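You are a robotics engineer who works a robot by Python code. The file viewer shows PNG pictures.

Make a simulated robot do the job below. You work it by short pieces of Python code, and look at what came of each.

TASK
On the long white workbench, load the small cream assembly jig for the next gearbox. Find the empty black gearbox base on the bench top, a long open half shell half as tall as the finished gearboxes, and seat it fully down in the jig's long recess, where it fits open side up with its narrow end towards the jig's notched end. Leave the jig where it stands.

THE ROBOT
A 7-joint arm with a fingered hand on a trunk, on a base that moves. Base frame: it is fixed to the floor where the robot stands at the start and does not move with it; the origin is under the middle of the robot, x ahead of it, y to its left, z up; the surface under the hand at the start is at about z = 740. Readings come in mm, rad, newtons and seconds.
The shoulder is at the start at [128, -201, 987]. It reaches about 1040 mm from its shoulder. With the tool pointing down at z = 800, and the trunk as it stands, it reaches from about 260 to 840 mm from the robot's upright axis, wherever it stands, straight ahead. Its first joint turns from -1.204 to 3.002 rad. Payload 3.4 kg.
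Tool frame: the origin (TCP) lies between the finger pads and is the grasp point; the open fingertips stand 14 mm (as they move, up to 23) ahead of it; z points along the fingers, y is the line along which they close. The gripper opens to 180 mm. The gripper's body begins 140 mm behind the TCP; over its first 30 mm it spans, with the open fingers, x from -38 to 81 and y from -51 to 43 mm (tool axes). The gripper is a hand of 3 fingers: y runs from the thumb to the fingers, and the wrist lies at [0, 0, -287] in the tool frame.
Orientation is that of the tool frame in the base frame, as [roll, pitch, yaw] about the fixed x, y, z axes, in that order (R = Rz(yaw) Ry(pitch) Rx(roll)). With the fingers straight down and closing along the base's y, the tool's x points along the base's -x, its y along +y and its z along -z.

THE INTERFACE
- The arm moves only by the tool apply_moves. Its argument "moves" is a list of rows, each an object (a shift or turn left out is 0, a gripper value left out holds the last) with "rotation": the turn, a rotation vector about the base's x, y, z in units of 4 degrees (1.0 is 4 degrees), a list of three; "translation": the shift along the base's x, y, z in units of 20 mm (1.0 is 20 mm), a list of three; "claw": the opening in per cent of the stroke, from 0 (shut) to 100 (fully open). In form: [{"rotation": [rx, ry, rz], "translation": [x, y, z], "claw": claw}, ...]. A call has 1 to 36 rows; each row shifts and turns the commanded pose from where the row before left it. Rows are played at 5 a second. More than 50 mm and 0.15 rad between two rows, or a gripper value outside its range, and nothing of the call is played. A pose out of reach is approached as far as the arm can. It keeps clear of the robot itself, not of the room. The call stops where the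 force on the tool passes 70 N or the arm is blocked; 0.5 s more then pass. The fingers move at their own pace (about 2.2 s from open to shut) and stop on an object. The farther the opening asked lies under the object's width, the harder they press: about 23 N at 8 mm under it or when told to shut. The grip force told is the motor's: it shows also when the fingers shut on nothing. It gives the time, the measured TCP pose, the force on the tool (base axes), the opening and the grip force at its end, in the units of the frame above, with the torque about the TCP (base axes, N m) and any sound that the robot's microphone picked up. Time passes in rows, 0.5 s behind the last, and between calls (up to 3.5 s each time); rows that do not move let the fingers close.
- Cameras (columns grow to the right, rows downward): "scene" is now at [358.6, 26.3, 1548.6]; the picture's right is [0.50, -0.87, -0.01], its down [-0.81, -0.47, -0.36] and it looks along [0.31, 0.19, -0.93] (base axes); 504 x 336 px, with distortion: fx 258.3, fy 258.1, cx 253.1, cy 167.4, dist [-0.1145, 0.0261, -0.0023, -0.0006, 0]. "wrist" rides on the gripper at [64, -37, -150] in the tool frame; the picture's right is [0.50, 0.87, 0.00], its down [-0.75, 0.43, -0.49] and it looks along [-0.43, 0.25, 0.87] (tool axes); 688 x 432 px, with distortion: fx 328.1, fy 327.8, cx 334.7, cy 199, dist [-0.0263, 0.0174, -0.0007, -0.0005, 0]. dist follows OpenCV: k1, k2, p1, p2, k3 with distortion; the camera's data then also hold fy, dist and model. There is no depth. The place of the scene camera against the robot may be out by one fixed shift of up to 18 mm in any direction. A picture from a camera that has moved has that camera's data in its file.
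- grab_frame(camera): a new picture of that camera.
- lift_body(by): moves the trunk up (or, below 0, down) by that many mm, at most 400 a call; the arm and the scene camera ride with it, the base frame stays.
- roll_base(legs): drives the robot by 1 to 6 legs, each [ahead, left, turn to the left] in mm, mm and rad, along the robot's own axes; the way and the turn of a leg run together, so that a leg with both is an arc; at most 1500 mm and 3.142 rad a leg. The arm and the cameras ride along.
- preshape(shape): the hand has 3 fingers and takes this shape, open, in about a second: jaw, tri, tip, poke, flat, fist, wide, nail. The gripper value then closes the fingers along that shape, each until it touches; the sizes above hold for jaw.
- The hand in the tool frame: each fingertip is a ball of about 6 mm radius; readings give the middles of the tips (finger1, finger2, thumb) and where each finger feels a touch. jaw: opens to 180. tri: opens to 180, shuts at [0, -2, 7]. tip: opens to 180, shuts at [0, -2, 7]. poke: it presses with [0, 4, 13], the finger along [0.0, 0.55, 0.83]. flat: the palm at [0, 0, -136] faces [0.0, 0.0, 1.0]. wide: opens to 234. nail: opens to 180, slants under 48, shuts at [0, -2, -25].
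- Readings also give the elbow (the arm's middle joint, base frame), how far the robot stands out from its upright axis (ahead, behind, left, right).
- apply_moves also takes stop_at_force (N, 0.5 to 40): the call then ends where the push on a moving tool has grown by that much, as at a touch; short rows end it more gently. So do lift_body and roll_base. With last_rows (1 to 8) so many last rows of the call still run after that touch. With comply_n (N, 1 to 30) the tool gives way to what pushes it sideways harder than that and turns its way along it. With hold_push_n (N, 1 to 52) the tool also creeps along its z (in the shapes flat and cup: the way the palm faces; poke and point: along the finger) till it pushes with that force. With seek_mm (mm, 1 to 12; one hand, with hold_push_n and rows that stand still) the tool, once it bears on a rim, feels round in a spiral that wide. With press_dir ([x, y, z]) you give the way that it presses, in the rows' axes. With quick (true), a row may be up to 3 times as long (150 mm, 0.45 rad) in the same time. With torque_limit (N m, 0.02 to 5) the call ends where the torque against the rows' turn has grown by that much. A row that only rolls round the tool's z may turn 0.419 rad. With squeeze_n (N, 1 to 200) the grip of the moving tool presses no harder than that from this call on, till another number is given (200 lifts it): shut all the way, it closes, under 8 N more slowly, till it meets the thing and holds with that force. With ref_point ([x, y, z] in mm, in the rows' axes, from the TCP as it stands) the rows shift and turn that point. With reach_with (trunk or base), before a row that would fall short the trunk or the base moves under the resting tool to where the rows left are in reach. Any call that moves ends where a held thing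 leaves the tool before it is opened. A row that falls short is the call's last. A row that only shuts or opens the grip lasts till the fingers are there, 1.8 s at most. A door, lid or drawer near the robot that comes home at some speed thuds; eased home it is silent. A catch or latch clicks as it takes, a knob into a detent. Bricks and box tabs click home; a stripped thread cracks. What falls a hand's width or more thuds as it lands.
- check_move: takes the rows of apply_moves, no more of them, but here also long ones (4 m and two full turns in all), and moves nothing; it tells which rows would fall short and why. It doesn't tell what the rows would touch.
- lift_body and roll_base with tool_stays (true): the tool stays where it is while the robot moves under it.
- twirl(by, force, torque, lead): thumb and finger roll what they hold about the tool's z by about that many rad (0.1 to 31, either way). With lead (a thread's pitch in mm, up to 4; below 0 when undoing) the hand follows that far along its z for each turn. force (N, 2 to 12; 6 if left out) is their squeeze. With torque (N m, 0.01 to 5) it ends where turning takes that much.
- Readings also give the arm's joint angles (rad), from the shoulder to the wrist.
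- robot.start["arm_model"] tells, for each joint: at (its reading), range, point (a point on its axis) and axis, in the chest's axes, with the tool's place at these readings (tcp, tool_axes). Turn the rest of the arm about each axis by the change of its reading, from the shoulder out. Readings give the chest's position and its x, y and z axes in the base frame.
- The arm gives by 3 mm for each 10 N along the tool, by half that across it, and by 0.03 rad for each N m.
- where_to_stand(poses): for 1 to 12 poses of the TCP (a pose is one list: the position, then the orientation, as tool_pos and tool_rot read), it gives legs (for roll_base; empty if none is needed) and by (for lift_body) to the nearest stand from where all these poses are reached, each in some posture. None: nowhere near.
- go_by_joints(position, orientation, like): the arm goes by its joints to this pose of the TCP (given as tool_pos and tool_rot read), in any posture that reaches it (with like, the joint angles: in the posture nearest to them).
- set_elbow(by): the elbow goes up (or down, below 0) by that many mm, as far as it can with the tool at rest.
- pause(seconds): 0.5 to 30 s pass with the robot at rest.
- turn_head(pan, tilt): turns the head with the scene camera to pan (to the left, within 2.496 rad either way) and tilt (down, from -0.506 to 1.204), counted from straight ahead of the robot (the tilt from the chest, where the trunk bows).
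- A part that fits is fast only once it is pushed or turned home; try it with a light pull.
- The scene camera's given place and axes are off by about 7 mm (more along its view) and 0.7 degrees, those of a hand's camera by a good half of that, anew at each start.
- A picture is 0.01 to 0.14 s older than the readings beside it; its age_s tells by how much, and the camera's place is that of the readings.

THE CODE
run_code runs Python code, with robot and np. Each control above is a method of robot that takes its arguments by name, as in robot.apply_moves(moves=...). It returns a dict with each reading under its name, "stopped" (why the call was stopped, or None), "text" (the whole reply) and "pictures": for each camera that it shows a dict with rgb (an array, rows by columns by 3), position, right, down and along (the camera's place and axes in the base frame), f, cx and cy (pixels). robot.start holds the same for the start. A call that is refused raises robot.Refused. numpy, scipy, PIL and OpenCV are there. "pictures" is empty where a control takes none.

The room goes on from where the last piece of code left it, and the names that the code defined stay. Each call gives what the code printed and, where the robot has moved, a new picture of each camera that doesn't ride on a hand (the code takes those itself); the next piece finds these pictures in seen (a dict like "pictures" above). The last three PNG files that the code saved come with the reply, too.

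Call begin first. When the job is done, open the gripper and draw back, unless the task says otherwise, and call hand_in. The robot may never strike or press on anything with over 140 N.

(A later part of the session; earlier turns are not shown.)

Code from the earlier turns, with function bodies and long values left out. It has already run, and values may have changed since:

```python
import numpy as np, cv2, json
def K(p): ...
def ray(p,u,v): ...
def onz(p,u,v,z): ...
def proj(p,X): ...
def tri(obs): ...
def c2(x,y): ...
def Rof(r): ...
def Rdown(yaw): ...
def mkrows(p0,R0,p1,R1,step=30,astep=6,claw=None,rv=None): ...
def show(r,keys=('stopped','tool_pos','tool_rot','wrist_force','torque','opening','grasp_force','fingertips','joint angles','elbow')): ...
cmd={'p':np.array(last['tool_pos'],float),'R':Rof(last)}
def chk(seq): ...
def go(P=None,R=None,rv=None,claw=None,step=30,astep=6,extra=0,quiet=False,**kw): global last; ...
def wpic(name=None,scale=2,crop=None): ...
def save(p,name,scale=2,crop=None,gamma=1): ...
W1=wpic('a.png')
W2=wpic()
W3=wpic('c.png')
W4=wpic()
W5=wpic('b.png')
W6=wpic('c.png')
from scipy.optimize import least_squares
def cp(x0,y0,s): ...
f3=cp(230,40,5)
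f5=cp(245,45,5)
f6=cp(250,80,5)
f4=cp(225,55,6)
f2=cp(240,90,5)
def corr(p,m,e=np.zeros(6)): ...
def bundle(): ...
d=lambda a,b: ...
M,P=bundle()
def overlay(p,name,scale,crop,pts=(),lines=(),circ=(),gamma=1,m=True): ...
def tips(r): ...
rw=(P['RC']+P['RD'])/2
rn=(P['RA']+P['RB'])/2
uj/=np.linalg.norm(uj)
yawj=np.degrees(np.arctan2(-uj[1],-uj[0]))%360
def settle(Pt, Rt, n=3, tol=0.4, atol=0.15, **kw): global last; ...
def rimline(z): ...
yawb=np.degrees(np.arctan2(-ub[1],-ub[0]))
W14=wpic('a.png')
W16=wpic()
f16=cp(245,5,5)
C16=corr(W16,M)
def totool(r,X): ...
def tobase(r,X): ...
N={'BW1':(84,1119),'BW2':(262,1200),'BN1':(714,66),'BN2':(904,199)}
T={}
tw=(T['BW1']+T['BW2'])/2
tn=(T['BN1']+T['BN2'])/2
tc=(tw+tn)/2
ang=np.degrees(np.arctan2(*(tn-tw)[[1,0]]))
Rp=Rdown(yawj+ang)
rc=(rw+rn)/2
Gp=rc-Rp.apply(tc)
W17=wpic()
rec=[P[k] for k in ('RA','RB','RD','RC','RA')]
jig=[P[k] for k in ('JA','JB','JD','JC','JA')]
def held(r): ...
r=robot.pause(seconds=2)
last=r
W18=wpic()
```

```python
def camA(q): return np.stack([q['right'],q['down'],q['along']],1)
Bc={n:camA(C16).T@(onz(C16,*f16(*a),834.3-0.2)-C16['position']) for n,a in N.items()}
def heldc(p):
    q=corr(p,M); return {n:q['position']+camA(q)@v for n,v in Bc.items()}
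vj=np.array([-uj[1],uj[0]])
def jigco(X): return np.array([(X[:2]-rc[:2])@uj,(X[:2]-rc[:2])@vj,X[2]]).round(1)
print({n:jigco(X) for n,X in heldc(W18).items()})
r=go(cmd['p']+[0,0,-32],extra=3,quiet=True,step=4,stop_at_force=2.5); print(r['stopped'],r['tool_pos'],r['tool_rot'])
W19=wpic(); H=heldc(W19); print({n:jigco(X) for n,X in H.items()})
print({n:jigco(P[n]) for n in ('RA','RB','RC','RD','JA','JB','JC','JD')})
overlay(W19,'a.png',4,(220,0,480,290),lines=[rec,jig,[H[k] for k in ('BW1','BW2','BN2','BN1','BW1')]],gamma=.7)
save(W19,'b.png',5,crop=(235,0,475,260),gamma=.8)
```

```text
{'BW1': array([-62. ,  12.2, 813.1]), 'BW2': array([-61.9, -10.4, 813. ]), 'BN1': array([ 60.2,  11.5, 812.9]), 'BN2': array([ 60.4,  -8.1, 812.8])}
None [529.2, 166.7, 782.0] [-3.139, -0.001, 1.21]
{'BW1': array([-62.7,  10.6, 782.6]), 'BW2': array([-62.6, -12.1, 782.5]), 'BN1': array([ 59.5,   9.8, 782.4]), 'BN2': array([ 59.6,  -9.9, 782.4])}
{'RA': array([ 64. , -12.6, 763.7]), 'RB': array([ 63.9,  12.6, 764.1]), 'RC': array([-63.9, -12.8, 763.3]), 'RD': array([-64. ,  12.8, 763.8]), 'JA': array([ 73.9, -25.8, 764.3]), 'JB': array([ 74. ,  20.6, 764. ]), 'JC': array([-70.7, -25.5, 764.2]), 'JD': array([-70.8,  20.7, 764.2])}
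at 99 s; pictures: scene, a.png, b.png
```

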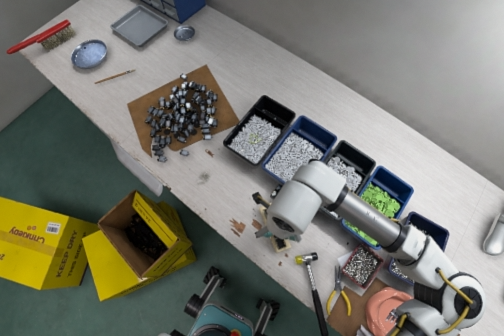

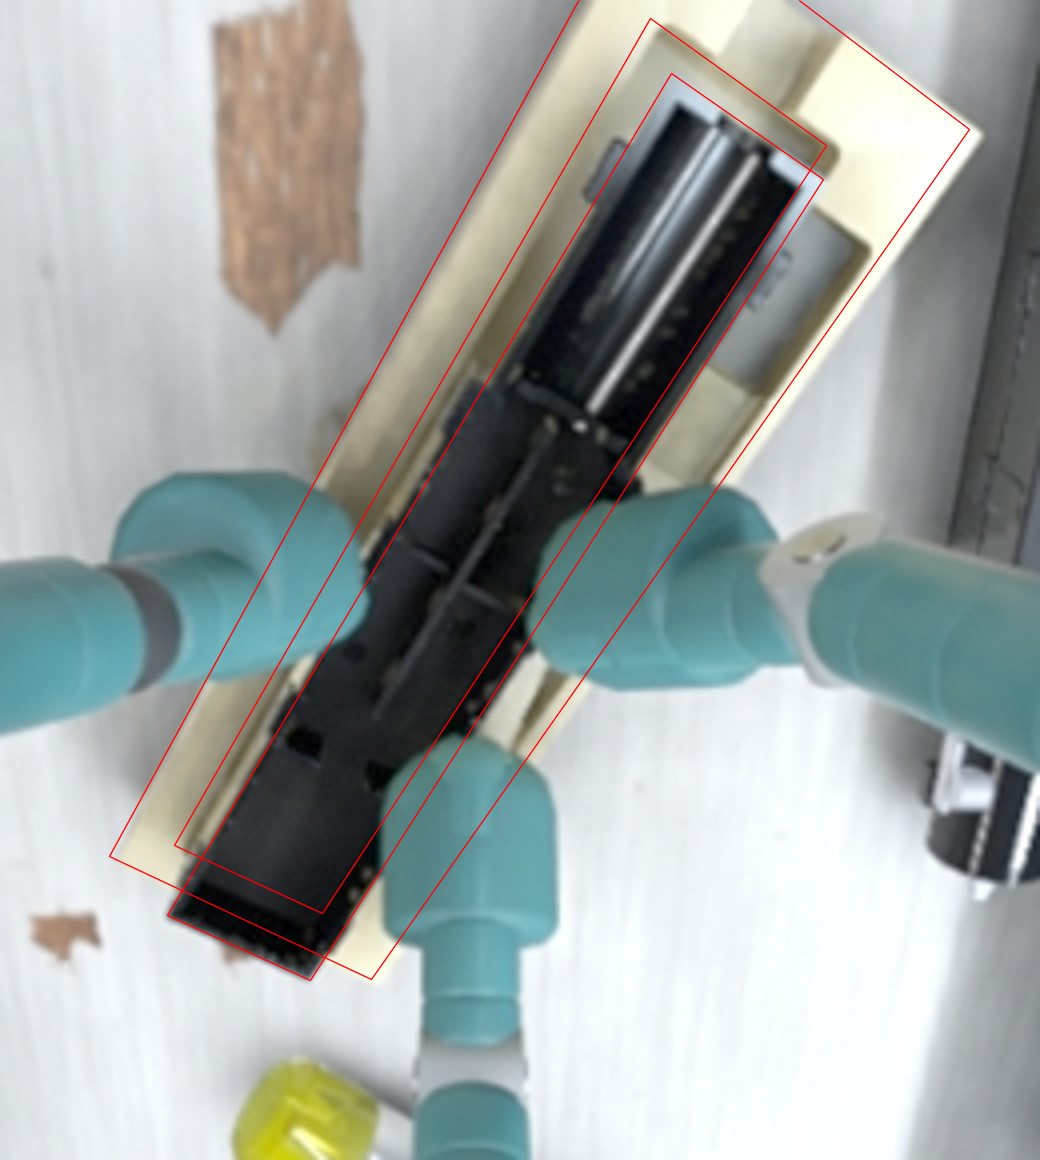

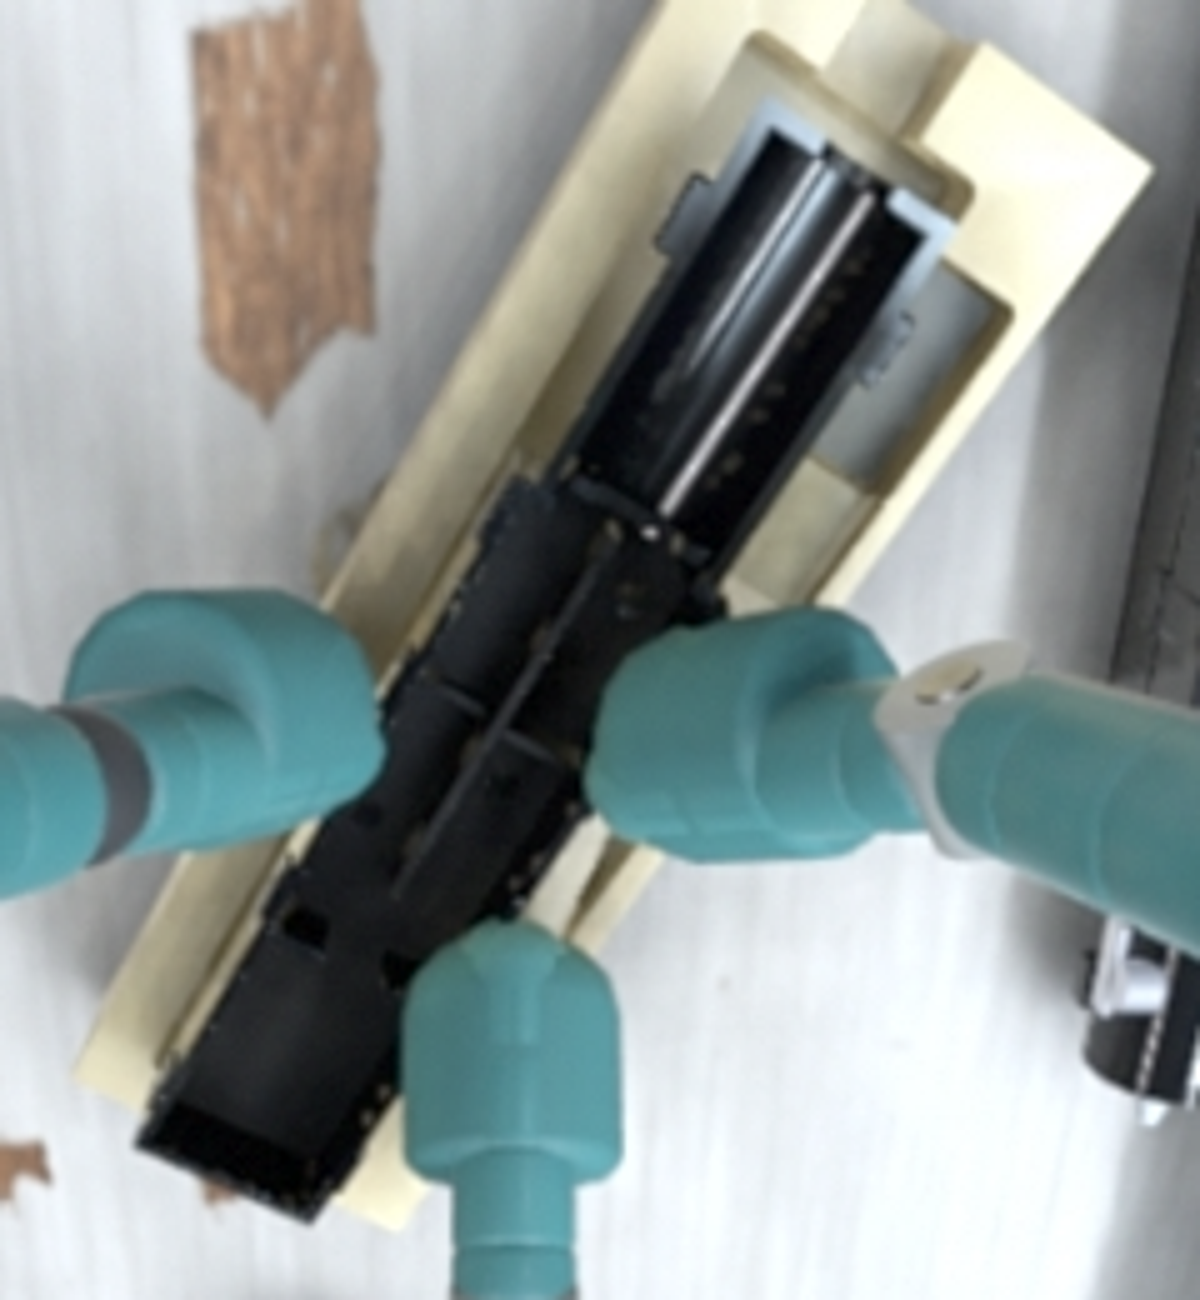

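```python
def refit(p,obs):
    def res(e):
        q=corr(p,M,e)
        return np.concatenate([e[:3]/1.0,e[3:]/.2]+[(proj(q,P[n])[0]-uv)/.4 for n,uv in obs.items()])
    s=least_squares(res,np.zeros(6)); q=corr(p,M,s.x); print('e',s.x.round(2),'res',(s.fun[6:]*.4).round(1))
    return q
f19=cp(235,0,5)
q=refit(W19,{'JA':f19(1156,168),'JC':f19(402,1233),'JD':f19(72,1079),'RB':f19(756,28),'RA':f19(977,190),'RD':f19(152,1062)})
H={n:q['position']+camA(q)@v for n,v in Bc.items()}; print({n:jigco(X) for n,X in H.items()})
```

```text
e [-1.14  0.09 -0.97  0.06  0.15  0.03] res [ 0.   0.1 -0.4 -0.2 -0.1 -0.2  0.   0.2 -0.1 -0.4  0.4  0.4]
{'BW1': array([-63. ,  12. , 781.6]), 'BW2': array([-62.9, -10.6, 781.5]), 'BN1': array([ 59.2,  11.3, 781.4]), 'BN2': array([ 59.3,  -8.3, 781.3])}
at 99 s; pictures: none, as the robot has not moved
```

```python
def corners_auto(p,ref,refobs,win=7):
    # track jig corners from a reference picture by patch matching
    g0=cv2.resize(ref['rgb'],None,fx=4,fy=4,interpolation=cv2.INTER_CUBIC);g1=cv2.resize(p['rgb'],None,fx=4,fy=4,interpolation=cv2.INTER_CUBIC)
    g0=cv2.copyMakeBorder(g0,100,100,100,100,cv2.BORDER_REPLICATE);g1=cv2.copyMakeBorder(g1,100,100,100,100,cv2.BORDER_REPLICATE)
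    out={}
    for n,(u,v) in refobs.items():
        x,y=int(round((u+.5)*4-.5))+100,int(round((v+.5)*4-.5))+100;w=win*4;s=40
        m=cv2.matchTemplate(g1[y-w-s:y+w+s+1,x-w-s:x+w+s+1],g0[y-w:y+w+1,x-w:x+w+1],cv2.TM_CCOEFF_NORMED)
        _,mx,_,loc=cv2.minMaxLoc(m)
        if mx>.9: out[n]=(u+(loc[0]-s)/4,v+(loc[1]-s)/4)
        print(n,round(mx,2),(loc[0]-s)/4,(loc[1]-s)/4,end='; ')
    return out
O19={'JA':f19(1156,168),'JC':f19(402,1233),'JD':f19(72,1079),'RB':f19(756,28),'RA':f19(977,190)}
dv=1.9*uj-1.1*vj
r=go(cmd['p']+[dv[0],dv[1],-1],rv=[0,0,-0.35],extra=3,quiet=True); print(r['stopped'],r['tool_pos'],r['tool_rot'])
W20=wpic(); save(W20,'a.png',5,crop=(235,0,475,260),gamma=.8)
q=refit(W20,corners_auto(W20,W19,O19,5))
H={n:q['position']+camA(q)@v for n,v in Bc.items()}; print({n:jigco(X) for n,X in H.items()})
```

```text
None [531.2, 168.4, 782.3] [-3.136, -0.002, 1.202]
JA 1.0 -5.0 2.25; JC 0.97 -2.5 3.0; JD 0.96 -2.75 3.25; RB 1.0 -5.75 3.0; RA 0.96 -10.0 9.5; e [-0.01  0.59  0.21 -0.13  0.15  0.09] res [-1.7  2.2 -0.6 -0.  -0.1  0.4 -1.2  2.6  3.4 -5.3]
{'BW1': array([-59.6,  11.6, 781.5]), 'BW2': array([-59.7, -11. , 781.3]), 'BN1': array([ 62.6,   9.8, 781. ]), 'BN2': array([ 62.5,  -9.8, 780.9])}
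at 100 s; pictures: scene, a.png
```

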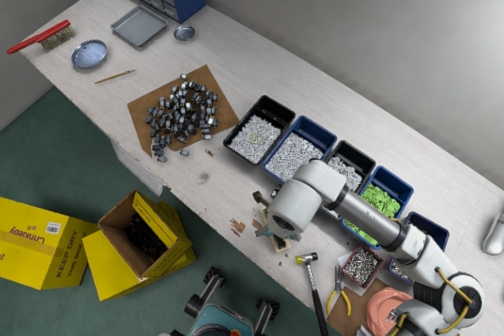

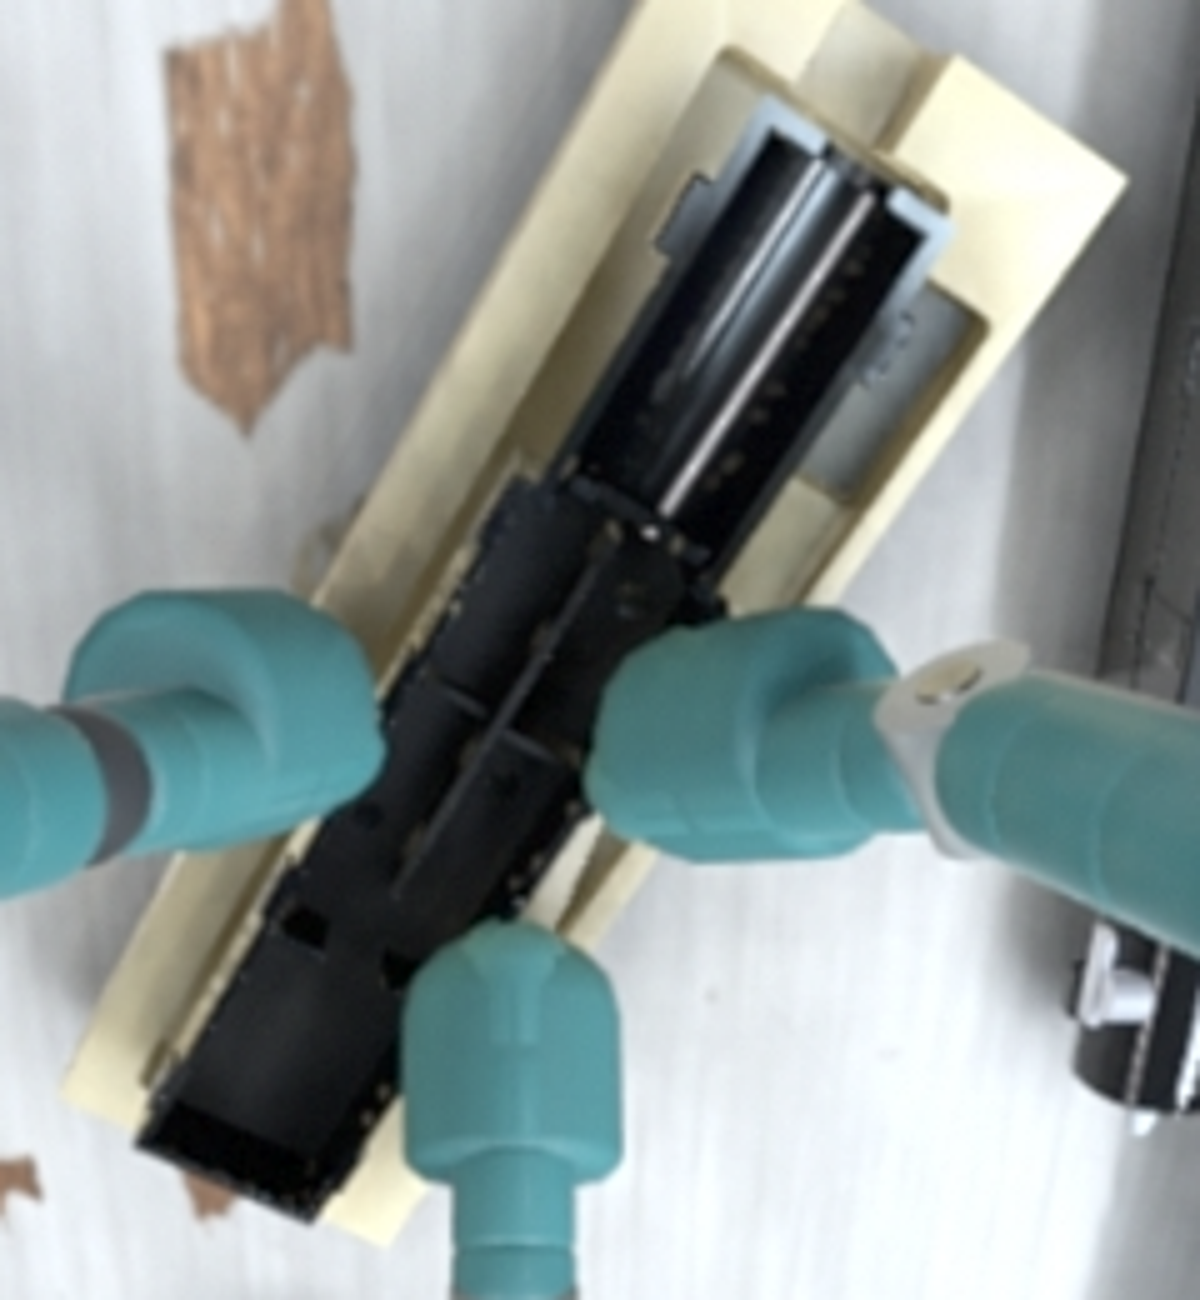

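```python
O19.pop('RA')
q=refit(W20,corners_auto(W20,W19,O19,5))
H={n:q['position']+camA(q)@v for n,v in Bc.items()}; J={n:jigco(X) for n,X in H.items()}; print(J)
c=np.mean(list(J.values()),0); print(c)
if abs(c[0])<1.5 and abs(c[1])<.7:
    r=go(cmd['p']+[0,0,-11],step=0.8,stop_at_force=2.5)
    W21=wpic(); save(W21,'a.png',5,crop=(235,0,475,260),gamma=.8)
    q=refit(W21,corners_auto(W21,W19,O19,5))
    H={n:q['position']+camA(q)@v for n,v in Bc.items()}; J={n:jigco(X) for n,X in H.items()}; print(J)
```

```text
JA 1.0 -5.0 2.25; JC 0.97 -2.5 3.0; JD 0.96 -2.75 3.25; RB 1.0 -5.75 3.0; e [-0.44 -0.7  -0.59 -0.03  0.07  0.04] res [ 0.  -0.1 -0.1 -0.2  0.   0.1 -0.1  0.1]
{'BW1': array([-60.7,  11.5, 780.4]), 'BW2': array([-60.8, -11.1, 780.3]), 'BN1': array([ 61.5,   9.6, 780.3]), 'BN2': array([ 61.5, -10. , 780.2])}
[3.750e-01 0.000e+00 7.803e+02]
RESYNC
clock: 103.0
tool_pos: [532.9, 168.3, 773.5]
tool_rot: [-3.135, 0.0, 1.204]
wrist_force: [-1.4, -0.6, 2.0]
torque: [0.02, -0.01, 0.0]
opening: 28.8
grasp_force: 8.0
shape: jaw
fingertips: [[8.9, 8.2, 4.0], [-9.0, 9.2, 5.2], [-0.4, -21.2, 7.5]]
touch: [[9.3, 5.4, 6.5], [-9.5, 4.8, 7.9], [0.2, -18.5, 7.1]]
joint angles: [2.019, 0.482, -1.438, 1.932, -1.454, 1.702, -0.963]
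elbow: [643.8, -164.6, 1015.2]
joints allow a turn about the tool's z of: [4.014, -1.92]
trunk travel left (down, up): [-97.0, 445.0]
robot x, y, heading: [67.2, -1.6, 0.35]
stands out: [601.0, 283.0, 265.0, 421.0]
chest position: [180.7, 38.2, 990.5]
chest axes: [[0.8714, 0.3172, -0.3744], [-0.3409, 0.9401, 0.0029], [0.3528, 0.1251, 0.9273]]
head pan, tilt: [0.497, 1.201]
stopped in row 14: the force on the tool changed by as much as was asked; the commanded pose now lies on the row's line, as far along as the tool got
JA 1.0 0.75 2.75; JC 0.78 -3.5 10.0; JD 0.8 -7.75 10.0; RB 0.99 -4.5 2.0; e [-0.55 -0.52 -0.4  -0.06  0.08  0.01] res [-0.1 -0.1  0.   0.1]
{'BW1': array([-60.7,  10.9, 772. ]), 'BW2': array([-60.7, -11.7, 771.8]), 'BN1': array([ 61.5,   9.1, 771.5]), 'BN2': array([ 61.5, -10.6, 771.4])}
at 103 s; pictures: scene, a.png
```

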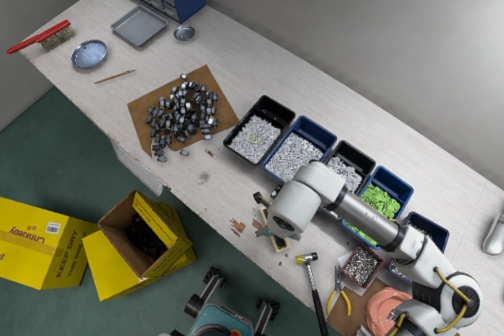

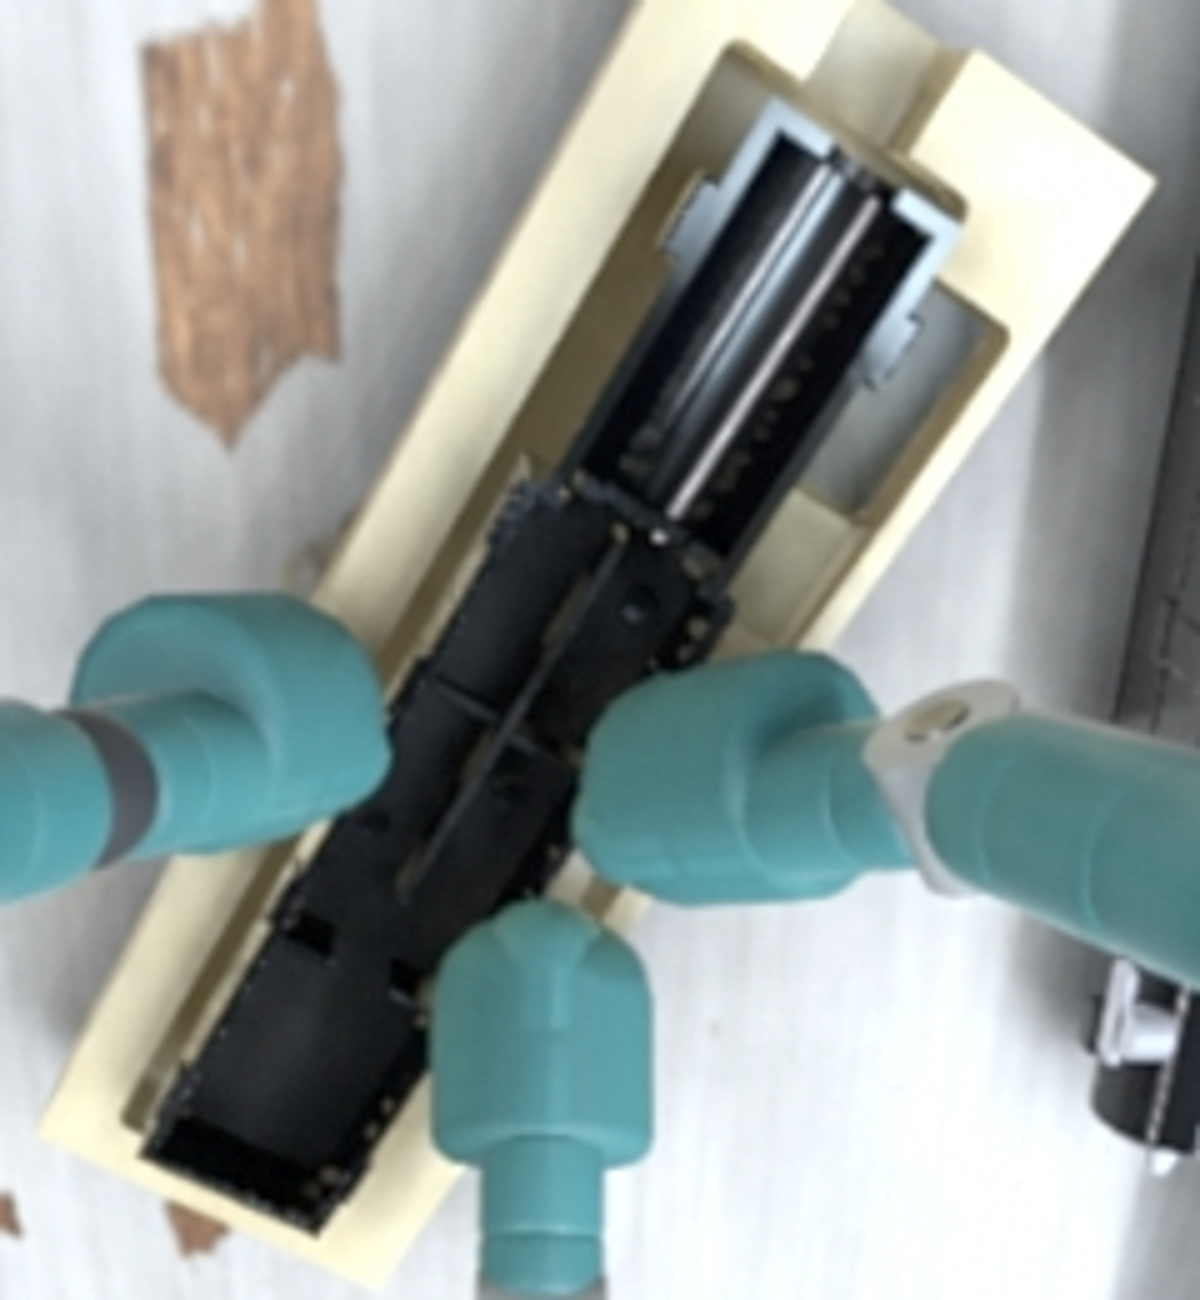

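```python
r=go(cmd['p']+[0,0,1.0],extra=2,quiet=True); print(r['tool_pos'],r['mean force'] if 'mean force' in r else r['wrist_force'],r['fingertips'])
for c in (17,20,25):
    r=go(claw=c,extra=2,quiet=True); print(c,r['opening'],r['wrist_force'],r['fingertips'],r.get('touch'),[l for l in r['text'].split('\n') if 'sound' in l or 'heard' in l])
W22=wpic(); save(W22,'a.png',5,crop=(235,0,475,260),gamma=.8)
r=go(cmd['p']+[0,0,25],extra=1,quiet=True,step=4)
r=go([cmd['p'][0],cmd['p'][1]+10,815],claw=60,extra=4,quiet=True,step=6)
W23=wpic(); save(W23,'b.png',5,crop=(235,0,475,260),gamma=.7)
```

```text
[532.5, 168.2, 774.3] [-0.01, -0.21, -0.36] [[14.4, 10.0, 6.5], [-13.2, 10.0, 5.6], [-0.4, -21.2, 7.5]]
17 29.4 [-1.1, -0.5, 1.4] [[19.2, 11.5, 8.2], [-18.9, 10.6, 7.5], [0.1, -22.0, 7.7]] [[17.9, 13.0, 15.0], [-18.3, 12.8, 15.3], None] []
20 36.1 [0.1, 0.6, 0.7] [[21.2, 12.8, 7.0], [-22.0, 11.9, 7.1], [0.3, -24.9, 8.1]] [None, [-20.6, 13.8, 15.7], None] []
25 44.7 [-0.2, 0.2, 0.2] [[25.2, 15.0, 7.0], [-25.7, 15.2, 6.4], [-0.2, -28.7, 8.4]] None []
at 111 s; pictures: scene, a.png, b.png
```

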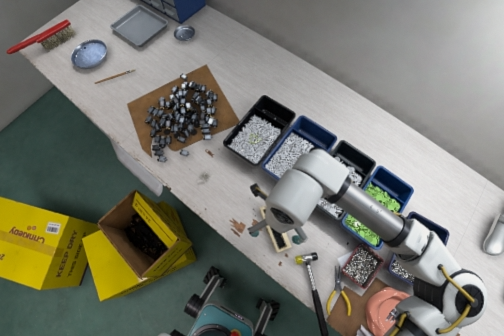

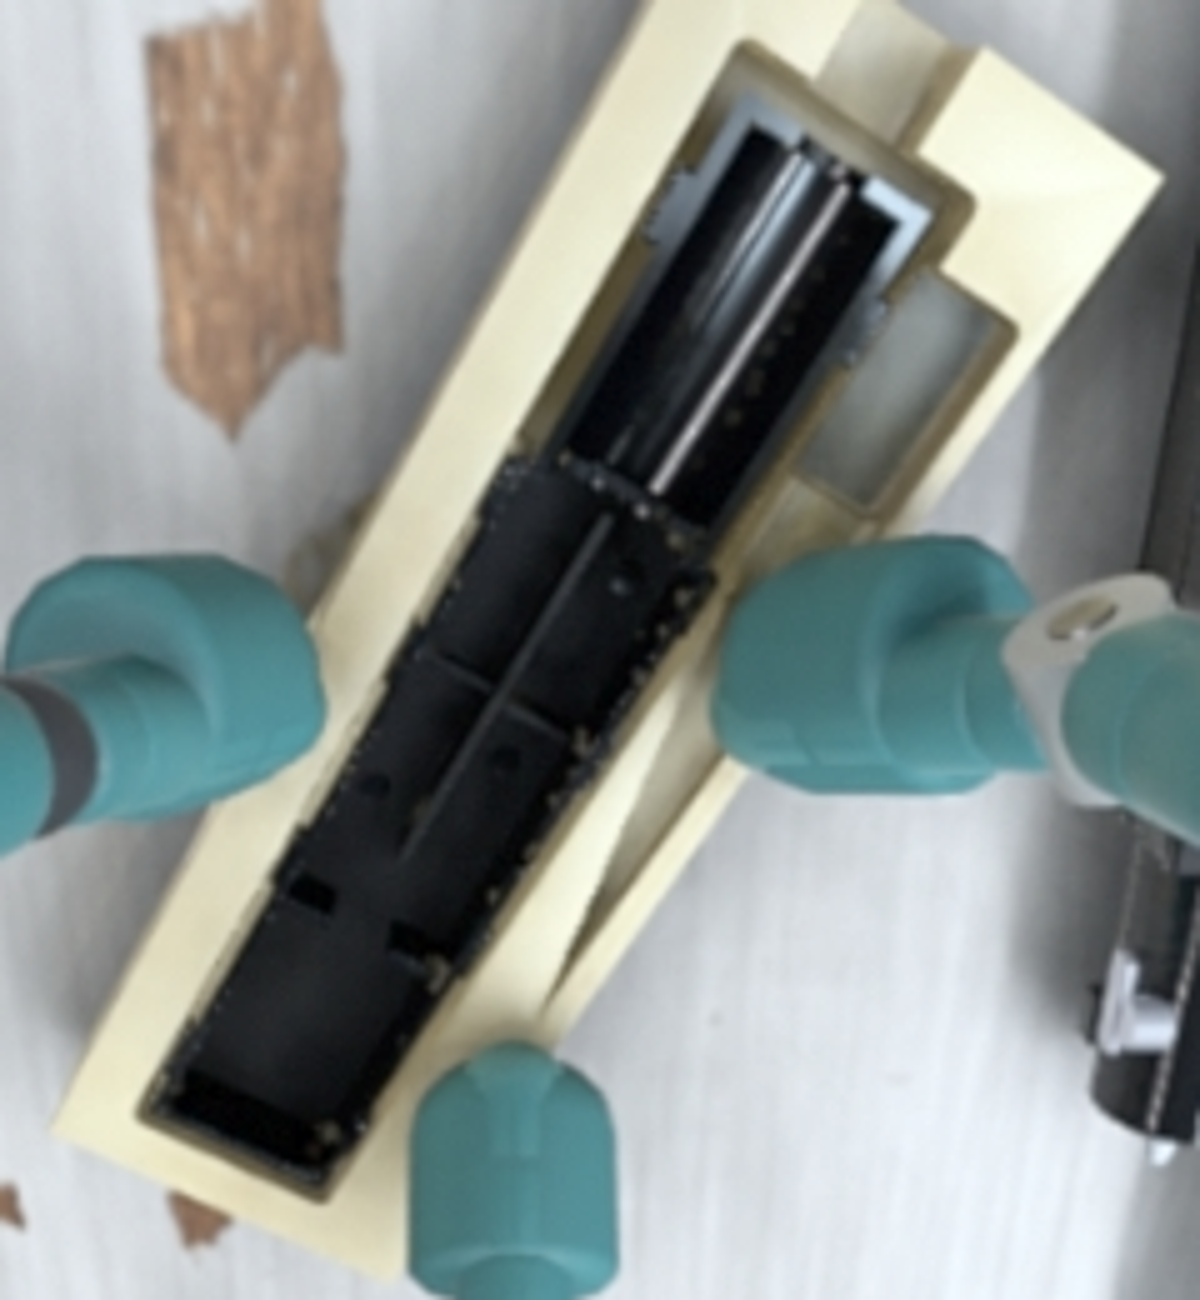

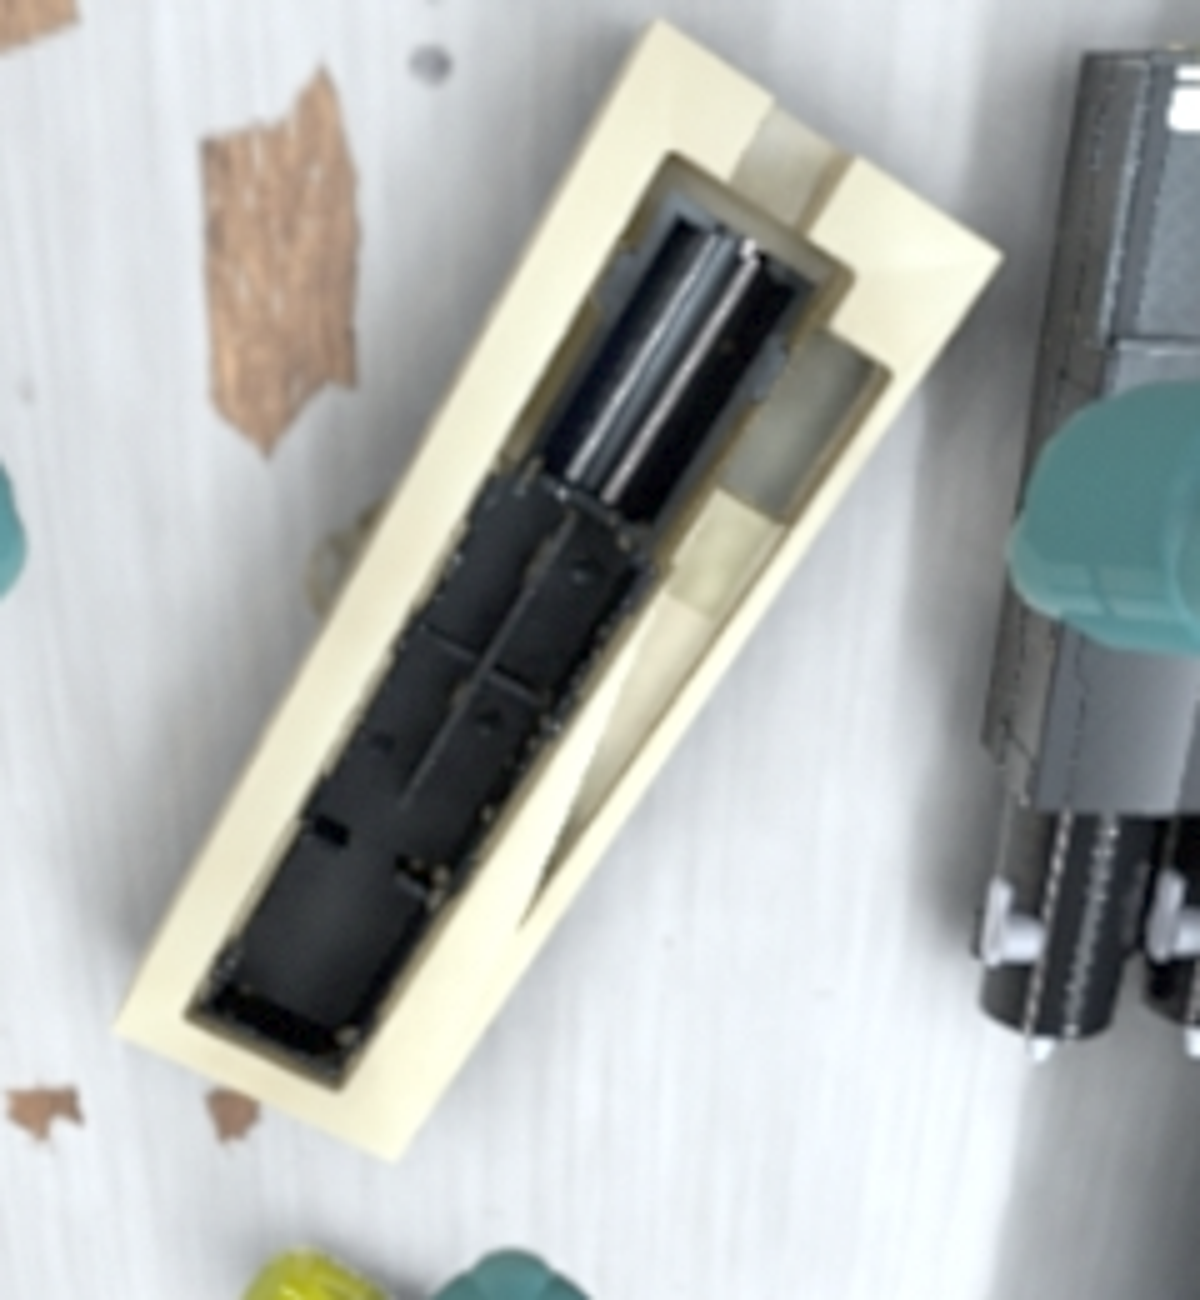

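```python
r=go([525,180,840],extra=0,quiet=True,step=8)
r=go([490,195,840],rv=[0,0,-100],extra=4,quiet=True); print(r['stopped'],r['tool_pos'],r['tool_rot'])
W24=wpic()
r=go([505,150,835],rv=[0,0,-85],extra=4,quiet=True); print(r['stopped'],r['tool_pos'],r['tool_rot'])
W25=wpic()
def jcrop(p,pad=12):
    uv=proj(corr(p,M),np.array(jig));a=np.floor(uv.min(0)-pad).astype(int);b=np.ceil(uv.max(0)+pad).astype(int);a=np.maximum(a,0);return (int(a[0]),int(a[1]),int(b[0]),int(b[1]))
c24,c25=jcrop(W24),jcrop(W25);print(c24,c25)
save(W24,'a.png',6,crop=c24,gamma=.7);save(W25,'b.png',6,crop=c25,gamma=.7)
```

```text
None [489.3, 196.4, 840.5] [-3.14, 0.004, -0.543]
None [504.7, 151.2, 837.0] [3.138, 0.001, -2.028]
(233, 0, 491, 144) (225, 34, 383, 254)
at 121 s; pictures: scene, a.png, b.png
```

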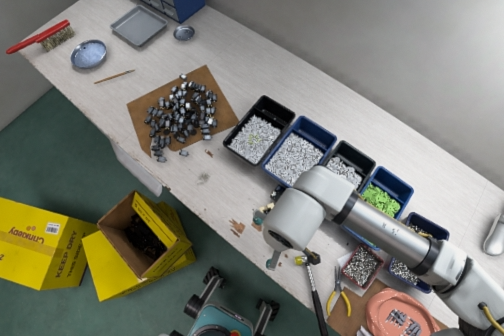

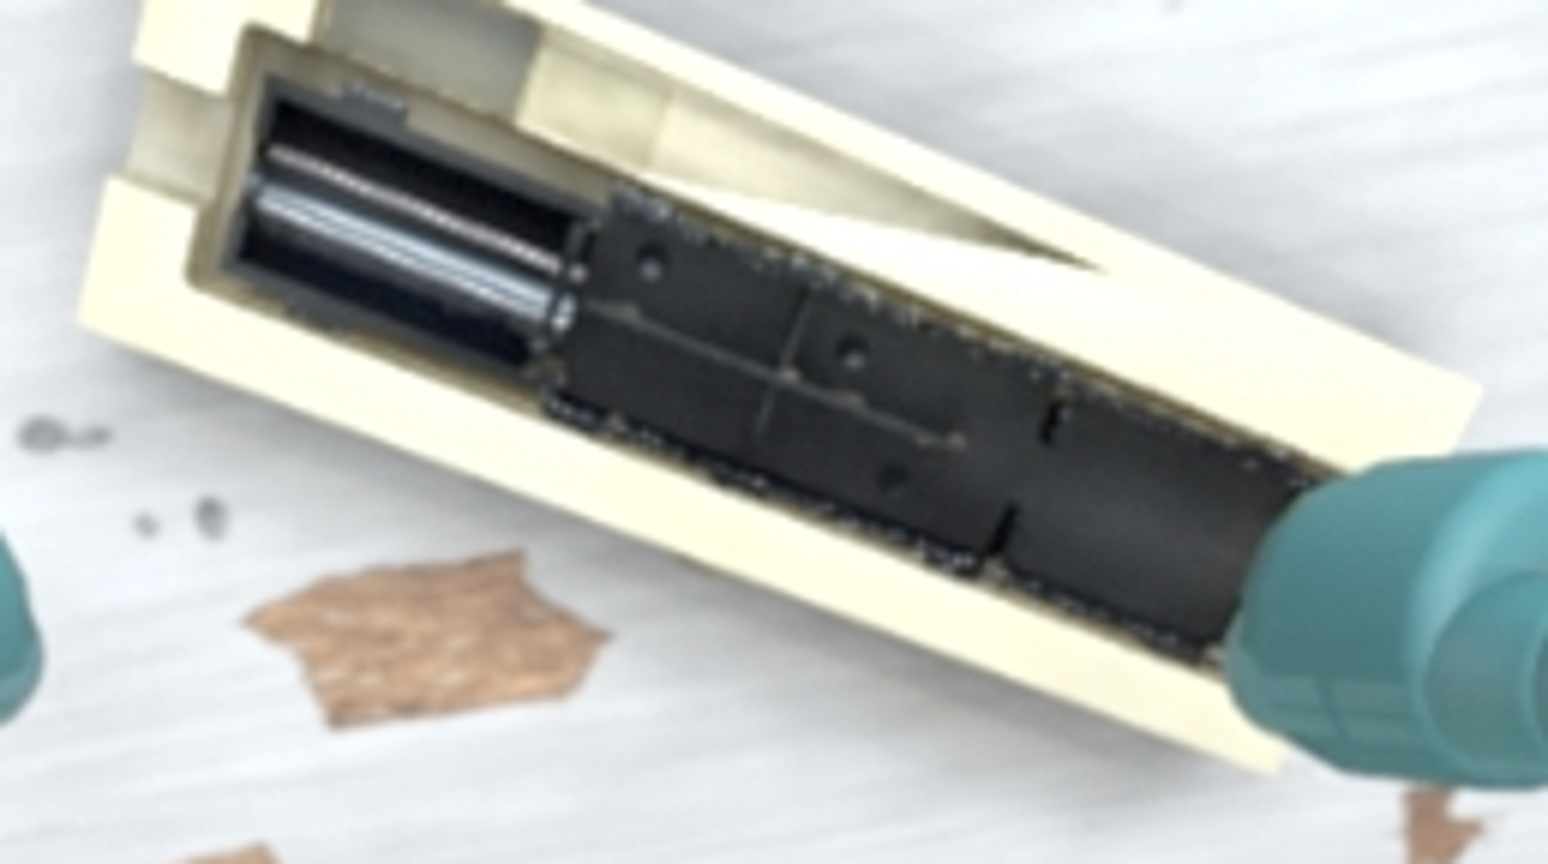

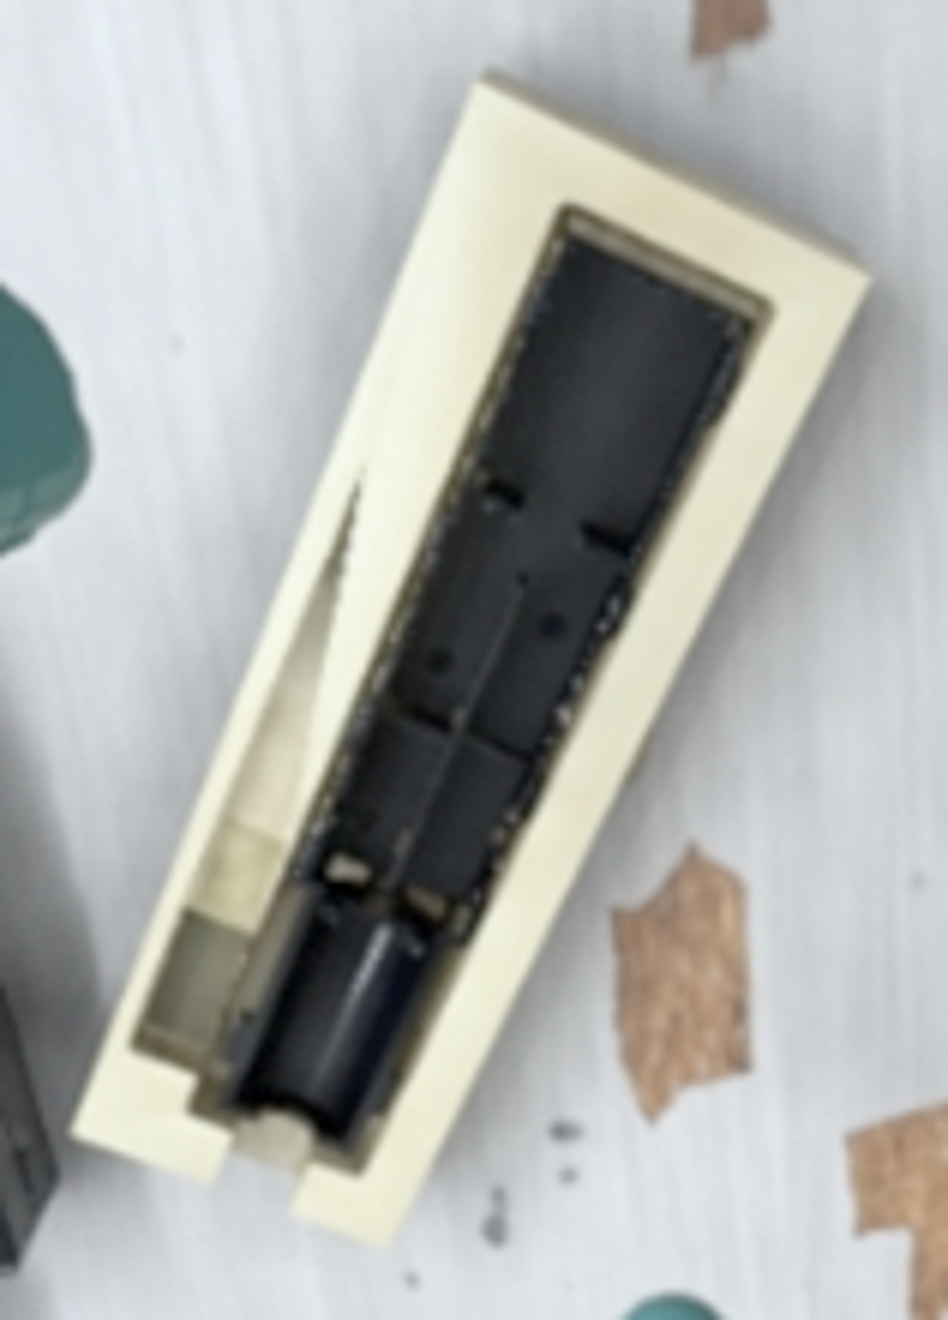

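```python
g=cp(235,0,5);g24=cp(233,0,6);g25=cp(225,34,6)
q22=refit(W22,{'JA':g(1166,177),'JD':g(52,1129),'RB':g(744,37),'RA':g(977,198),'RD':g(135,1116),'RC':g(324,1205)})
q23=refit(W23,{'JA':g(1004,256),'JB':g(659,16),'JD':g(113,1029),'JC':g(395,1164),'RB':g(672,150),'RA':g(857,272),'RD':g(183,1019),'RC':g(341,1092)})
q24=refit(W24,{'JB':g24(76,318),'JC':g24(1485,389),'JD':g24(1274,777),'RA':g24(247,22),'RB':g24(185,282)})
q25=refit(W25,{'JA':g25(72,1134),'JB':g25(384,1248),'JC':g25(479,82),'JD':g25(874,279),'RC':g25(564,203),'RD':g25(775,308),'RA':g25(187,1110),'RB':g25(359,1177)})
F={'H1':[(q22,*g(624,574)),(q23,*g(584,569)),(q24,*g24(651,259))],
'H2':[(q22,*g(505,760)),(q23,*g(489,715)),(q24,*g24(850,349)),(q25,*g25(437,661))],
'H3':[(q22,*g(373,785)),(q23,*g(383,741)),(q24,*g24(893,479)),(q25,*g25(552,625))],
'BN1':[(q22,*g(749,90)),(q23,*g(675,183)),(q24,*g24(217,272)),(q25,*g25(350,1163))],
'BN2':[(q22,*g(935,208)),(q23,*g(822,278)),(q24,*g24(267,70)),(q25,*g25(222,1105))],
'BW1':[(q22,*g(152,1102)),(q23,*g(197,1008)),(q25,*g25(752,325))],
'BW2':[(q22,*g(322,1183)),(q23,*g(341,1075)),(q25,*g25(565,238))]}
for n,o in F.items(): X,e=tri(o); print(n,jigco(X),np.abs(e).max())
C2,C4,C1=corr(W2,M),corr(W4,M),corr(W1,M)
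for n,a,b in [('H1',(407,336),(760,294)),('H2',(393,470),(563,272)),('H3',(323,523),(480,171))]:
    X,e=tri([(C2,*f2(*a)),(C4,*f4(*b))]); print('on bench',n,X.round(1),np.abs(e).max())
C3,C5,C6=corr(W3,M),corr(W5,M),corr(W6,M)
# floor depth from empty-jig views: points straight below the rim corners
for n,Ck,uv in [('RB',C3,f3(337,932)),('RD',C5,f5(935,648)),('RD',C6,f6(175,780)),('RC',C5,f5(1000,525)),('RC',C6,f6(290,835))]:
    zs=np.arange(745,764,.1);dd=[np.linalg.norm(proj(Ck,[P[n][0],P[n][1],z])[0]-uv) for z in zs];print('floor',n,zs[np.argmin(dd)].round(1),np.min(dd).round(1))
```

```text
e [-1.63 -0.13 -0.07  0.13  0.21 -0.29] res [ 0.2 -0.  -0.6  0.4 -0.2 -0.1  0.1  0.4 -0.2 -0.   0.6 -0.8]
e [-0.96  0.03 -1.05  0.16  0.12 -0.19] res [ 0.1  0.1  0.1 -0.  -0.3  0.2  0.2 -0.1 -0.2 -0.1  0.   0.4 -0.1 -0.3
  0.2 -0.2]
e [-1.38  0.16 -0.62  0.07  0.19 -0.01] res [-0.   0.6 -0.  -0.  -0.2 -0.   0.1 -0.2  0.1 -0.2]
e [-0.39 -0.13 -0.23 -0.06  0.06  0.05] res [-0.3 -0.1  0.5  0.1 -0.2  0.3 -0.4  0.4  0.1 -0.3  0.5 -0.3 -0.2  0.
  0.1 -0.1]
H1 [ 17.7  -5.2 753.6] 0.5
H2 [ -6.3  -4.7 753.5] 0.7
H3 [-16.6   6.4 753.4] 0.5
BN1 [ 61.   10.4 766. ] 0.9
BN2 [ 61.3  -9.2 763.9] 1.3
BW1 [-61.2  11.5 763.9] 0.7
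BW2 [-60.8 -11.  764.6] 0.5
on bench H1 [516.3 319.5 747. ] 0.4
on bench H2 [519.2 343.  747.3] 0.3
on bench H3 [531.1 352.2 748.5] 0.3
floor RB 753.4 0.3
floor RD 751.6 0.7
floor RD 753.7 3.8
floor RC 752.5 4.8
floor RC 753.8 0.8
at 121 s; pictures: none, as the robot has not moved
```

```python
Rq=Rdown(yawj-180)
r=go([470,175,840],Rq,claw=100,extra=6,quiet=True,step=10); print(r['stopped'],r['tool_pos'],r['fingertips'])
tgt=rc[:2]-41*uj+[0.8,0]
th=Rq.apply(np.array(last['fingertips'][2]))
Pq=np.r_[tgt-th[:2],790]; print(Pq)
r=go([Pq[0],Pq[1],830],extra=0,quiet=True,step=12)
r=go(Pq,extra=4,quiet=True,step=6,stop_at_force=3); print(r['stopped'],r['tool_pos'],r['tool_rot'])
W26=wpic(); tp=tips(last); print(jigco(tp[2]))
overlay(W26,'a.png',2,(0,0,688,432),lines=[rec],circ=[(np.r_[t[:2],760],6) for t in tp],gamma=.7)
```

```text
None [470.5, 176.0, 840.4] [[83.7, 47.4, 8.0], [-84.2, 48.1, 8.3], [1.0, -96.9, 8.3]]
[423.41525312 176.92693552 790.        ]
None [420.7, 176.4, 790.7] [3.137, 0.005, -1.949]
[-42.1   1.6 782. ]
at 127 s; pictures: scene, a.png
```

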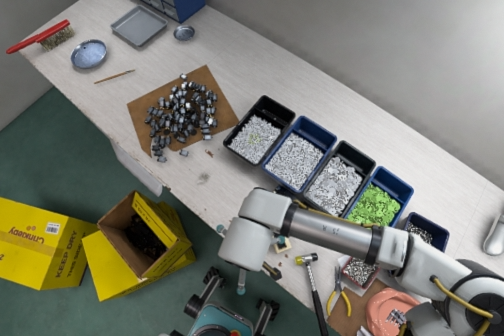

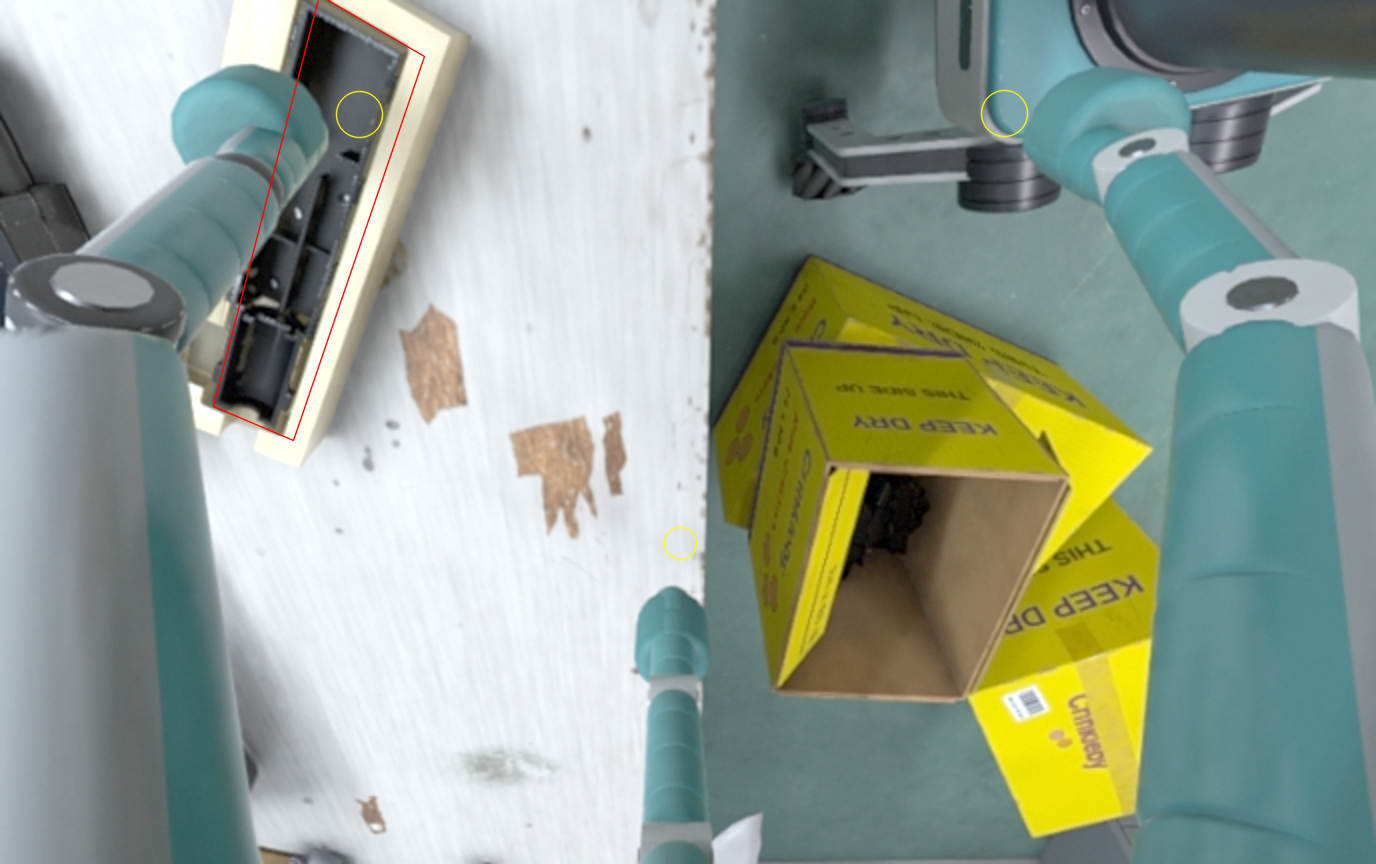

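```python
dv=-3*vj
r=go(cmd['p']+[dv[0],dv[1],-8],extra=3,quiet=True,step=3,stop_at_force=3); print(r['stopped'],r['tool_pos'])
W27=wpic(); save(W27,'a.png',4,crop=(60,0,300,260),gamma=.7)
r=go(cmd['p']+[0,0,-22],step=1,stop_at_force=4)
W28=wpic(); save(W28,'b.png',4,crop=(60,0,300,260),gamma=.7)
```

```text
None [424.1, 175.6, 782.7]
clock: 133.2
tool_pos: [425.9, 176.6, 762.0]
tool_rot: [-3.14, 0.003, -1.95]
wrist_force: [0.9, -0.4, 1.5]
torque: [-0.03, -0.14, -0.01]
opening: 178.4
grasp_force: 0.0
shape: jaw
fingertips: [[83.7, 47.4, 8.0], [-84.2, 48.1, 8.3], [-0.4, -96.8, 6.4]]
touch: [-, -, [-1.0, -97.3, 11.0]]
joint angles: [2.386, 0.314, -1.784, 2.117, -1.251, 1.306, 2.442]
elbow: [614.8, -108.9, 1132.2]
joints allow a turn about the tool's z of: [1.047, -5.411]
trunk travel left (down, up): [-97.0, 445.0]
robot x, y, heading: [67.2, -1.6, 0.35]
stands out: [553.0, 283.0, 265.0, 363.0]
chest position: [178.9, 37.2, 989.3]
chest axes: [[0.8708, 0.3168, -0.3759], [-0.3409, 0.9401, 0.0024], [0.3542, 0.1261, 0.9266]]
head pan, tilt: [0.497, 1.201]
at 133 s; pictures: scene, a.png, b.png
```

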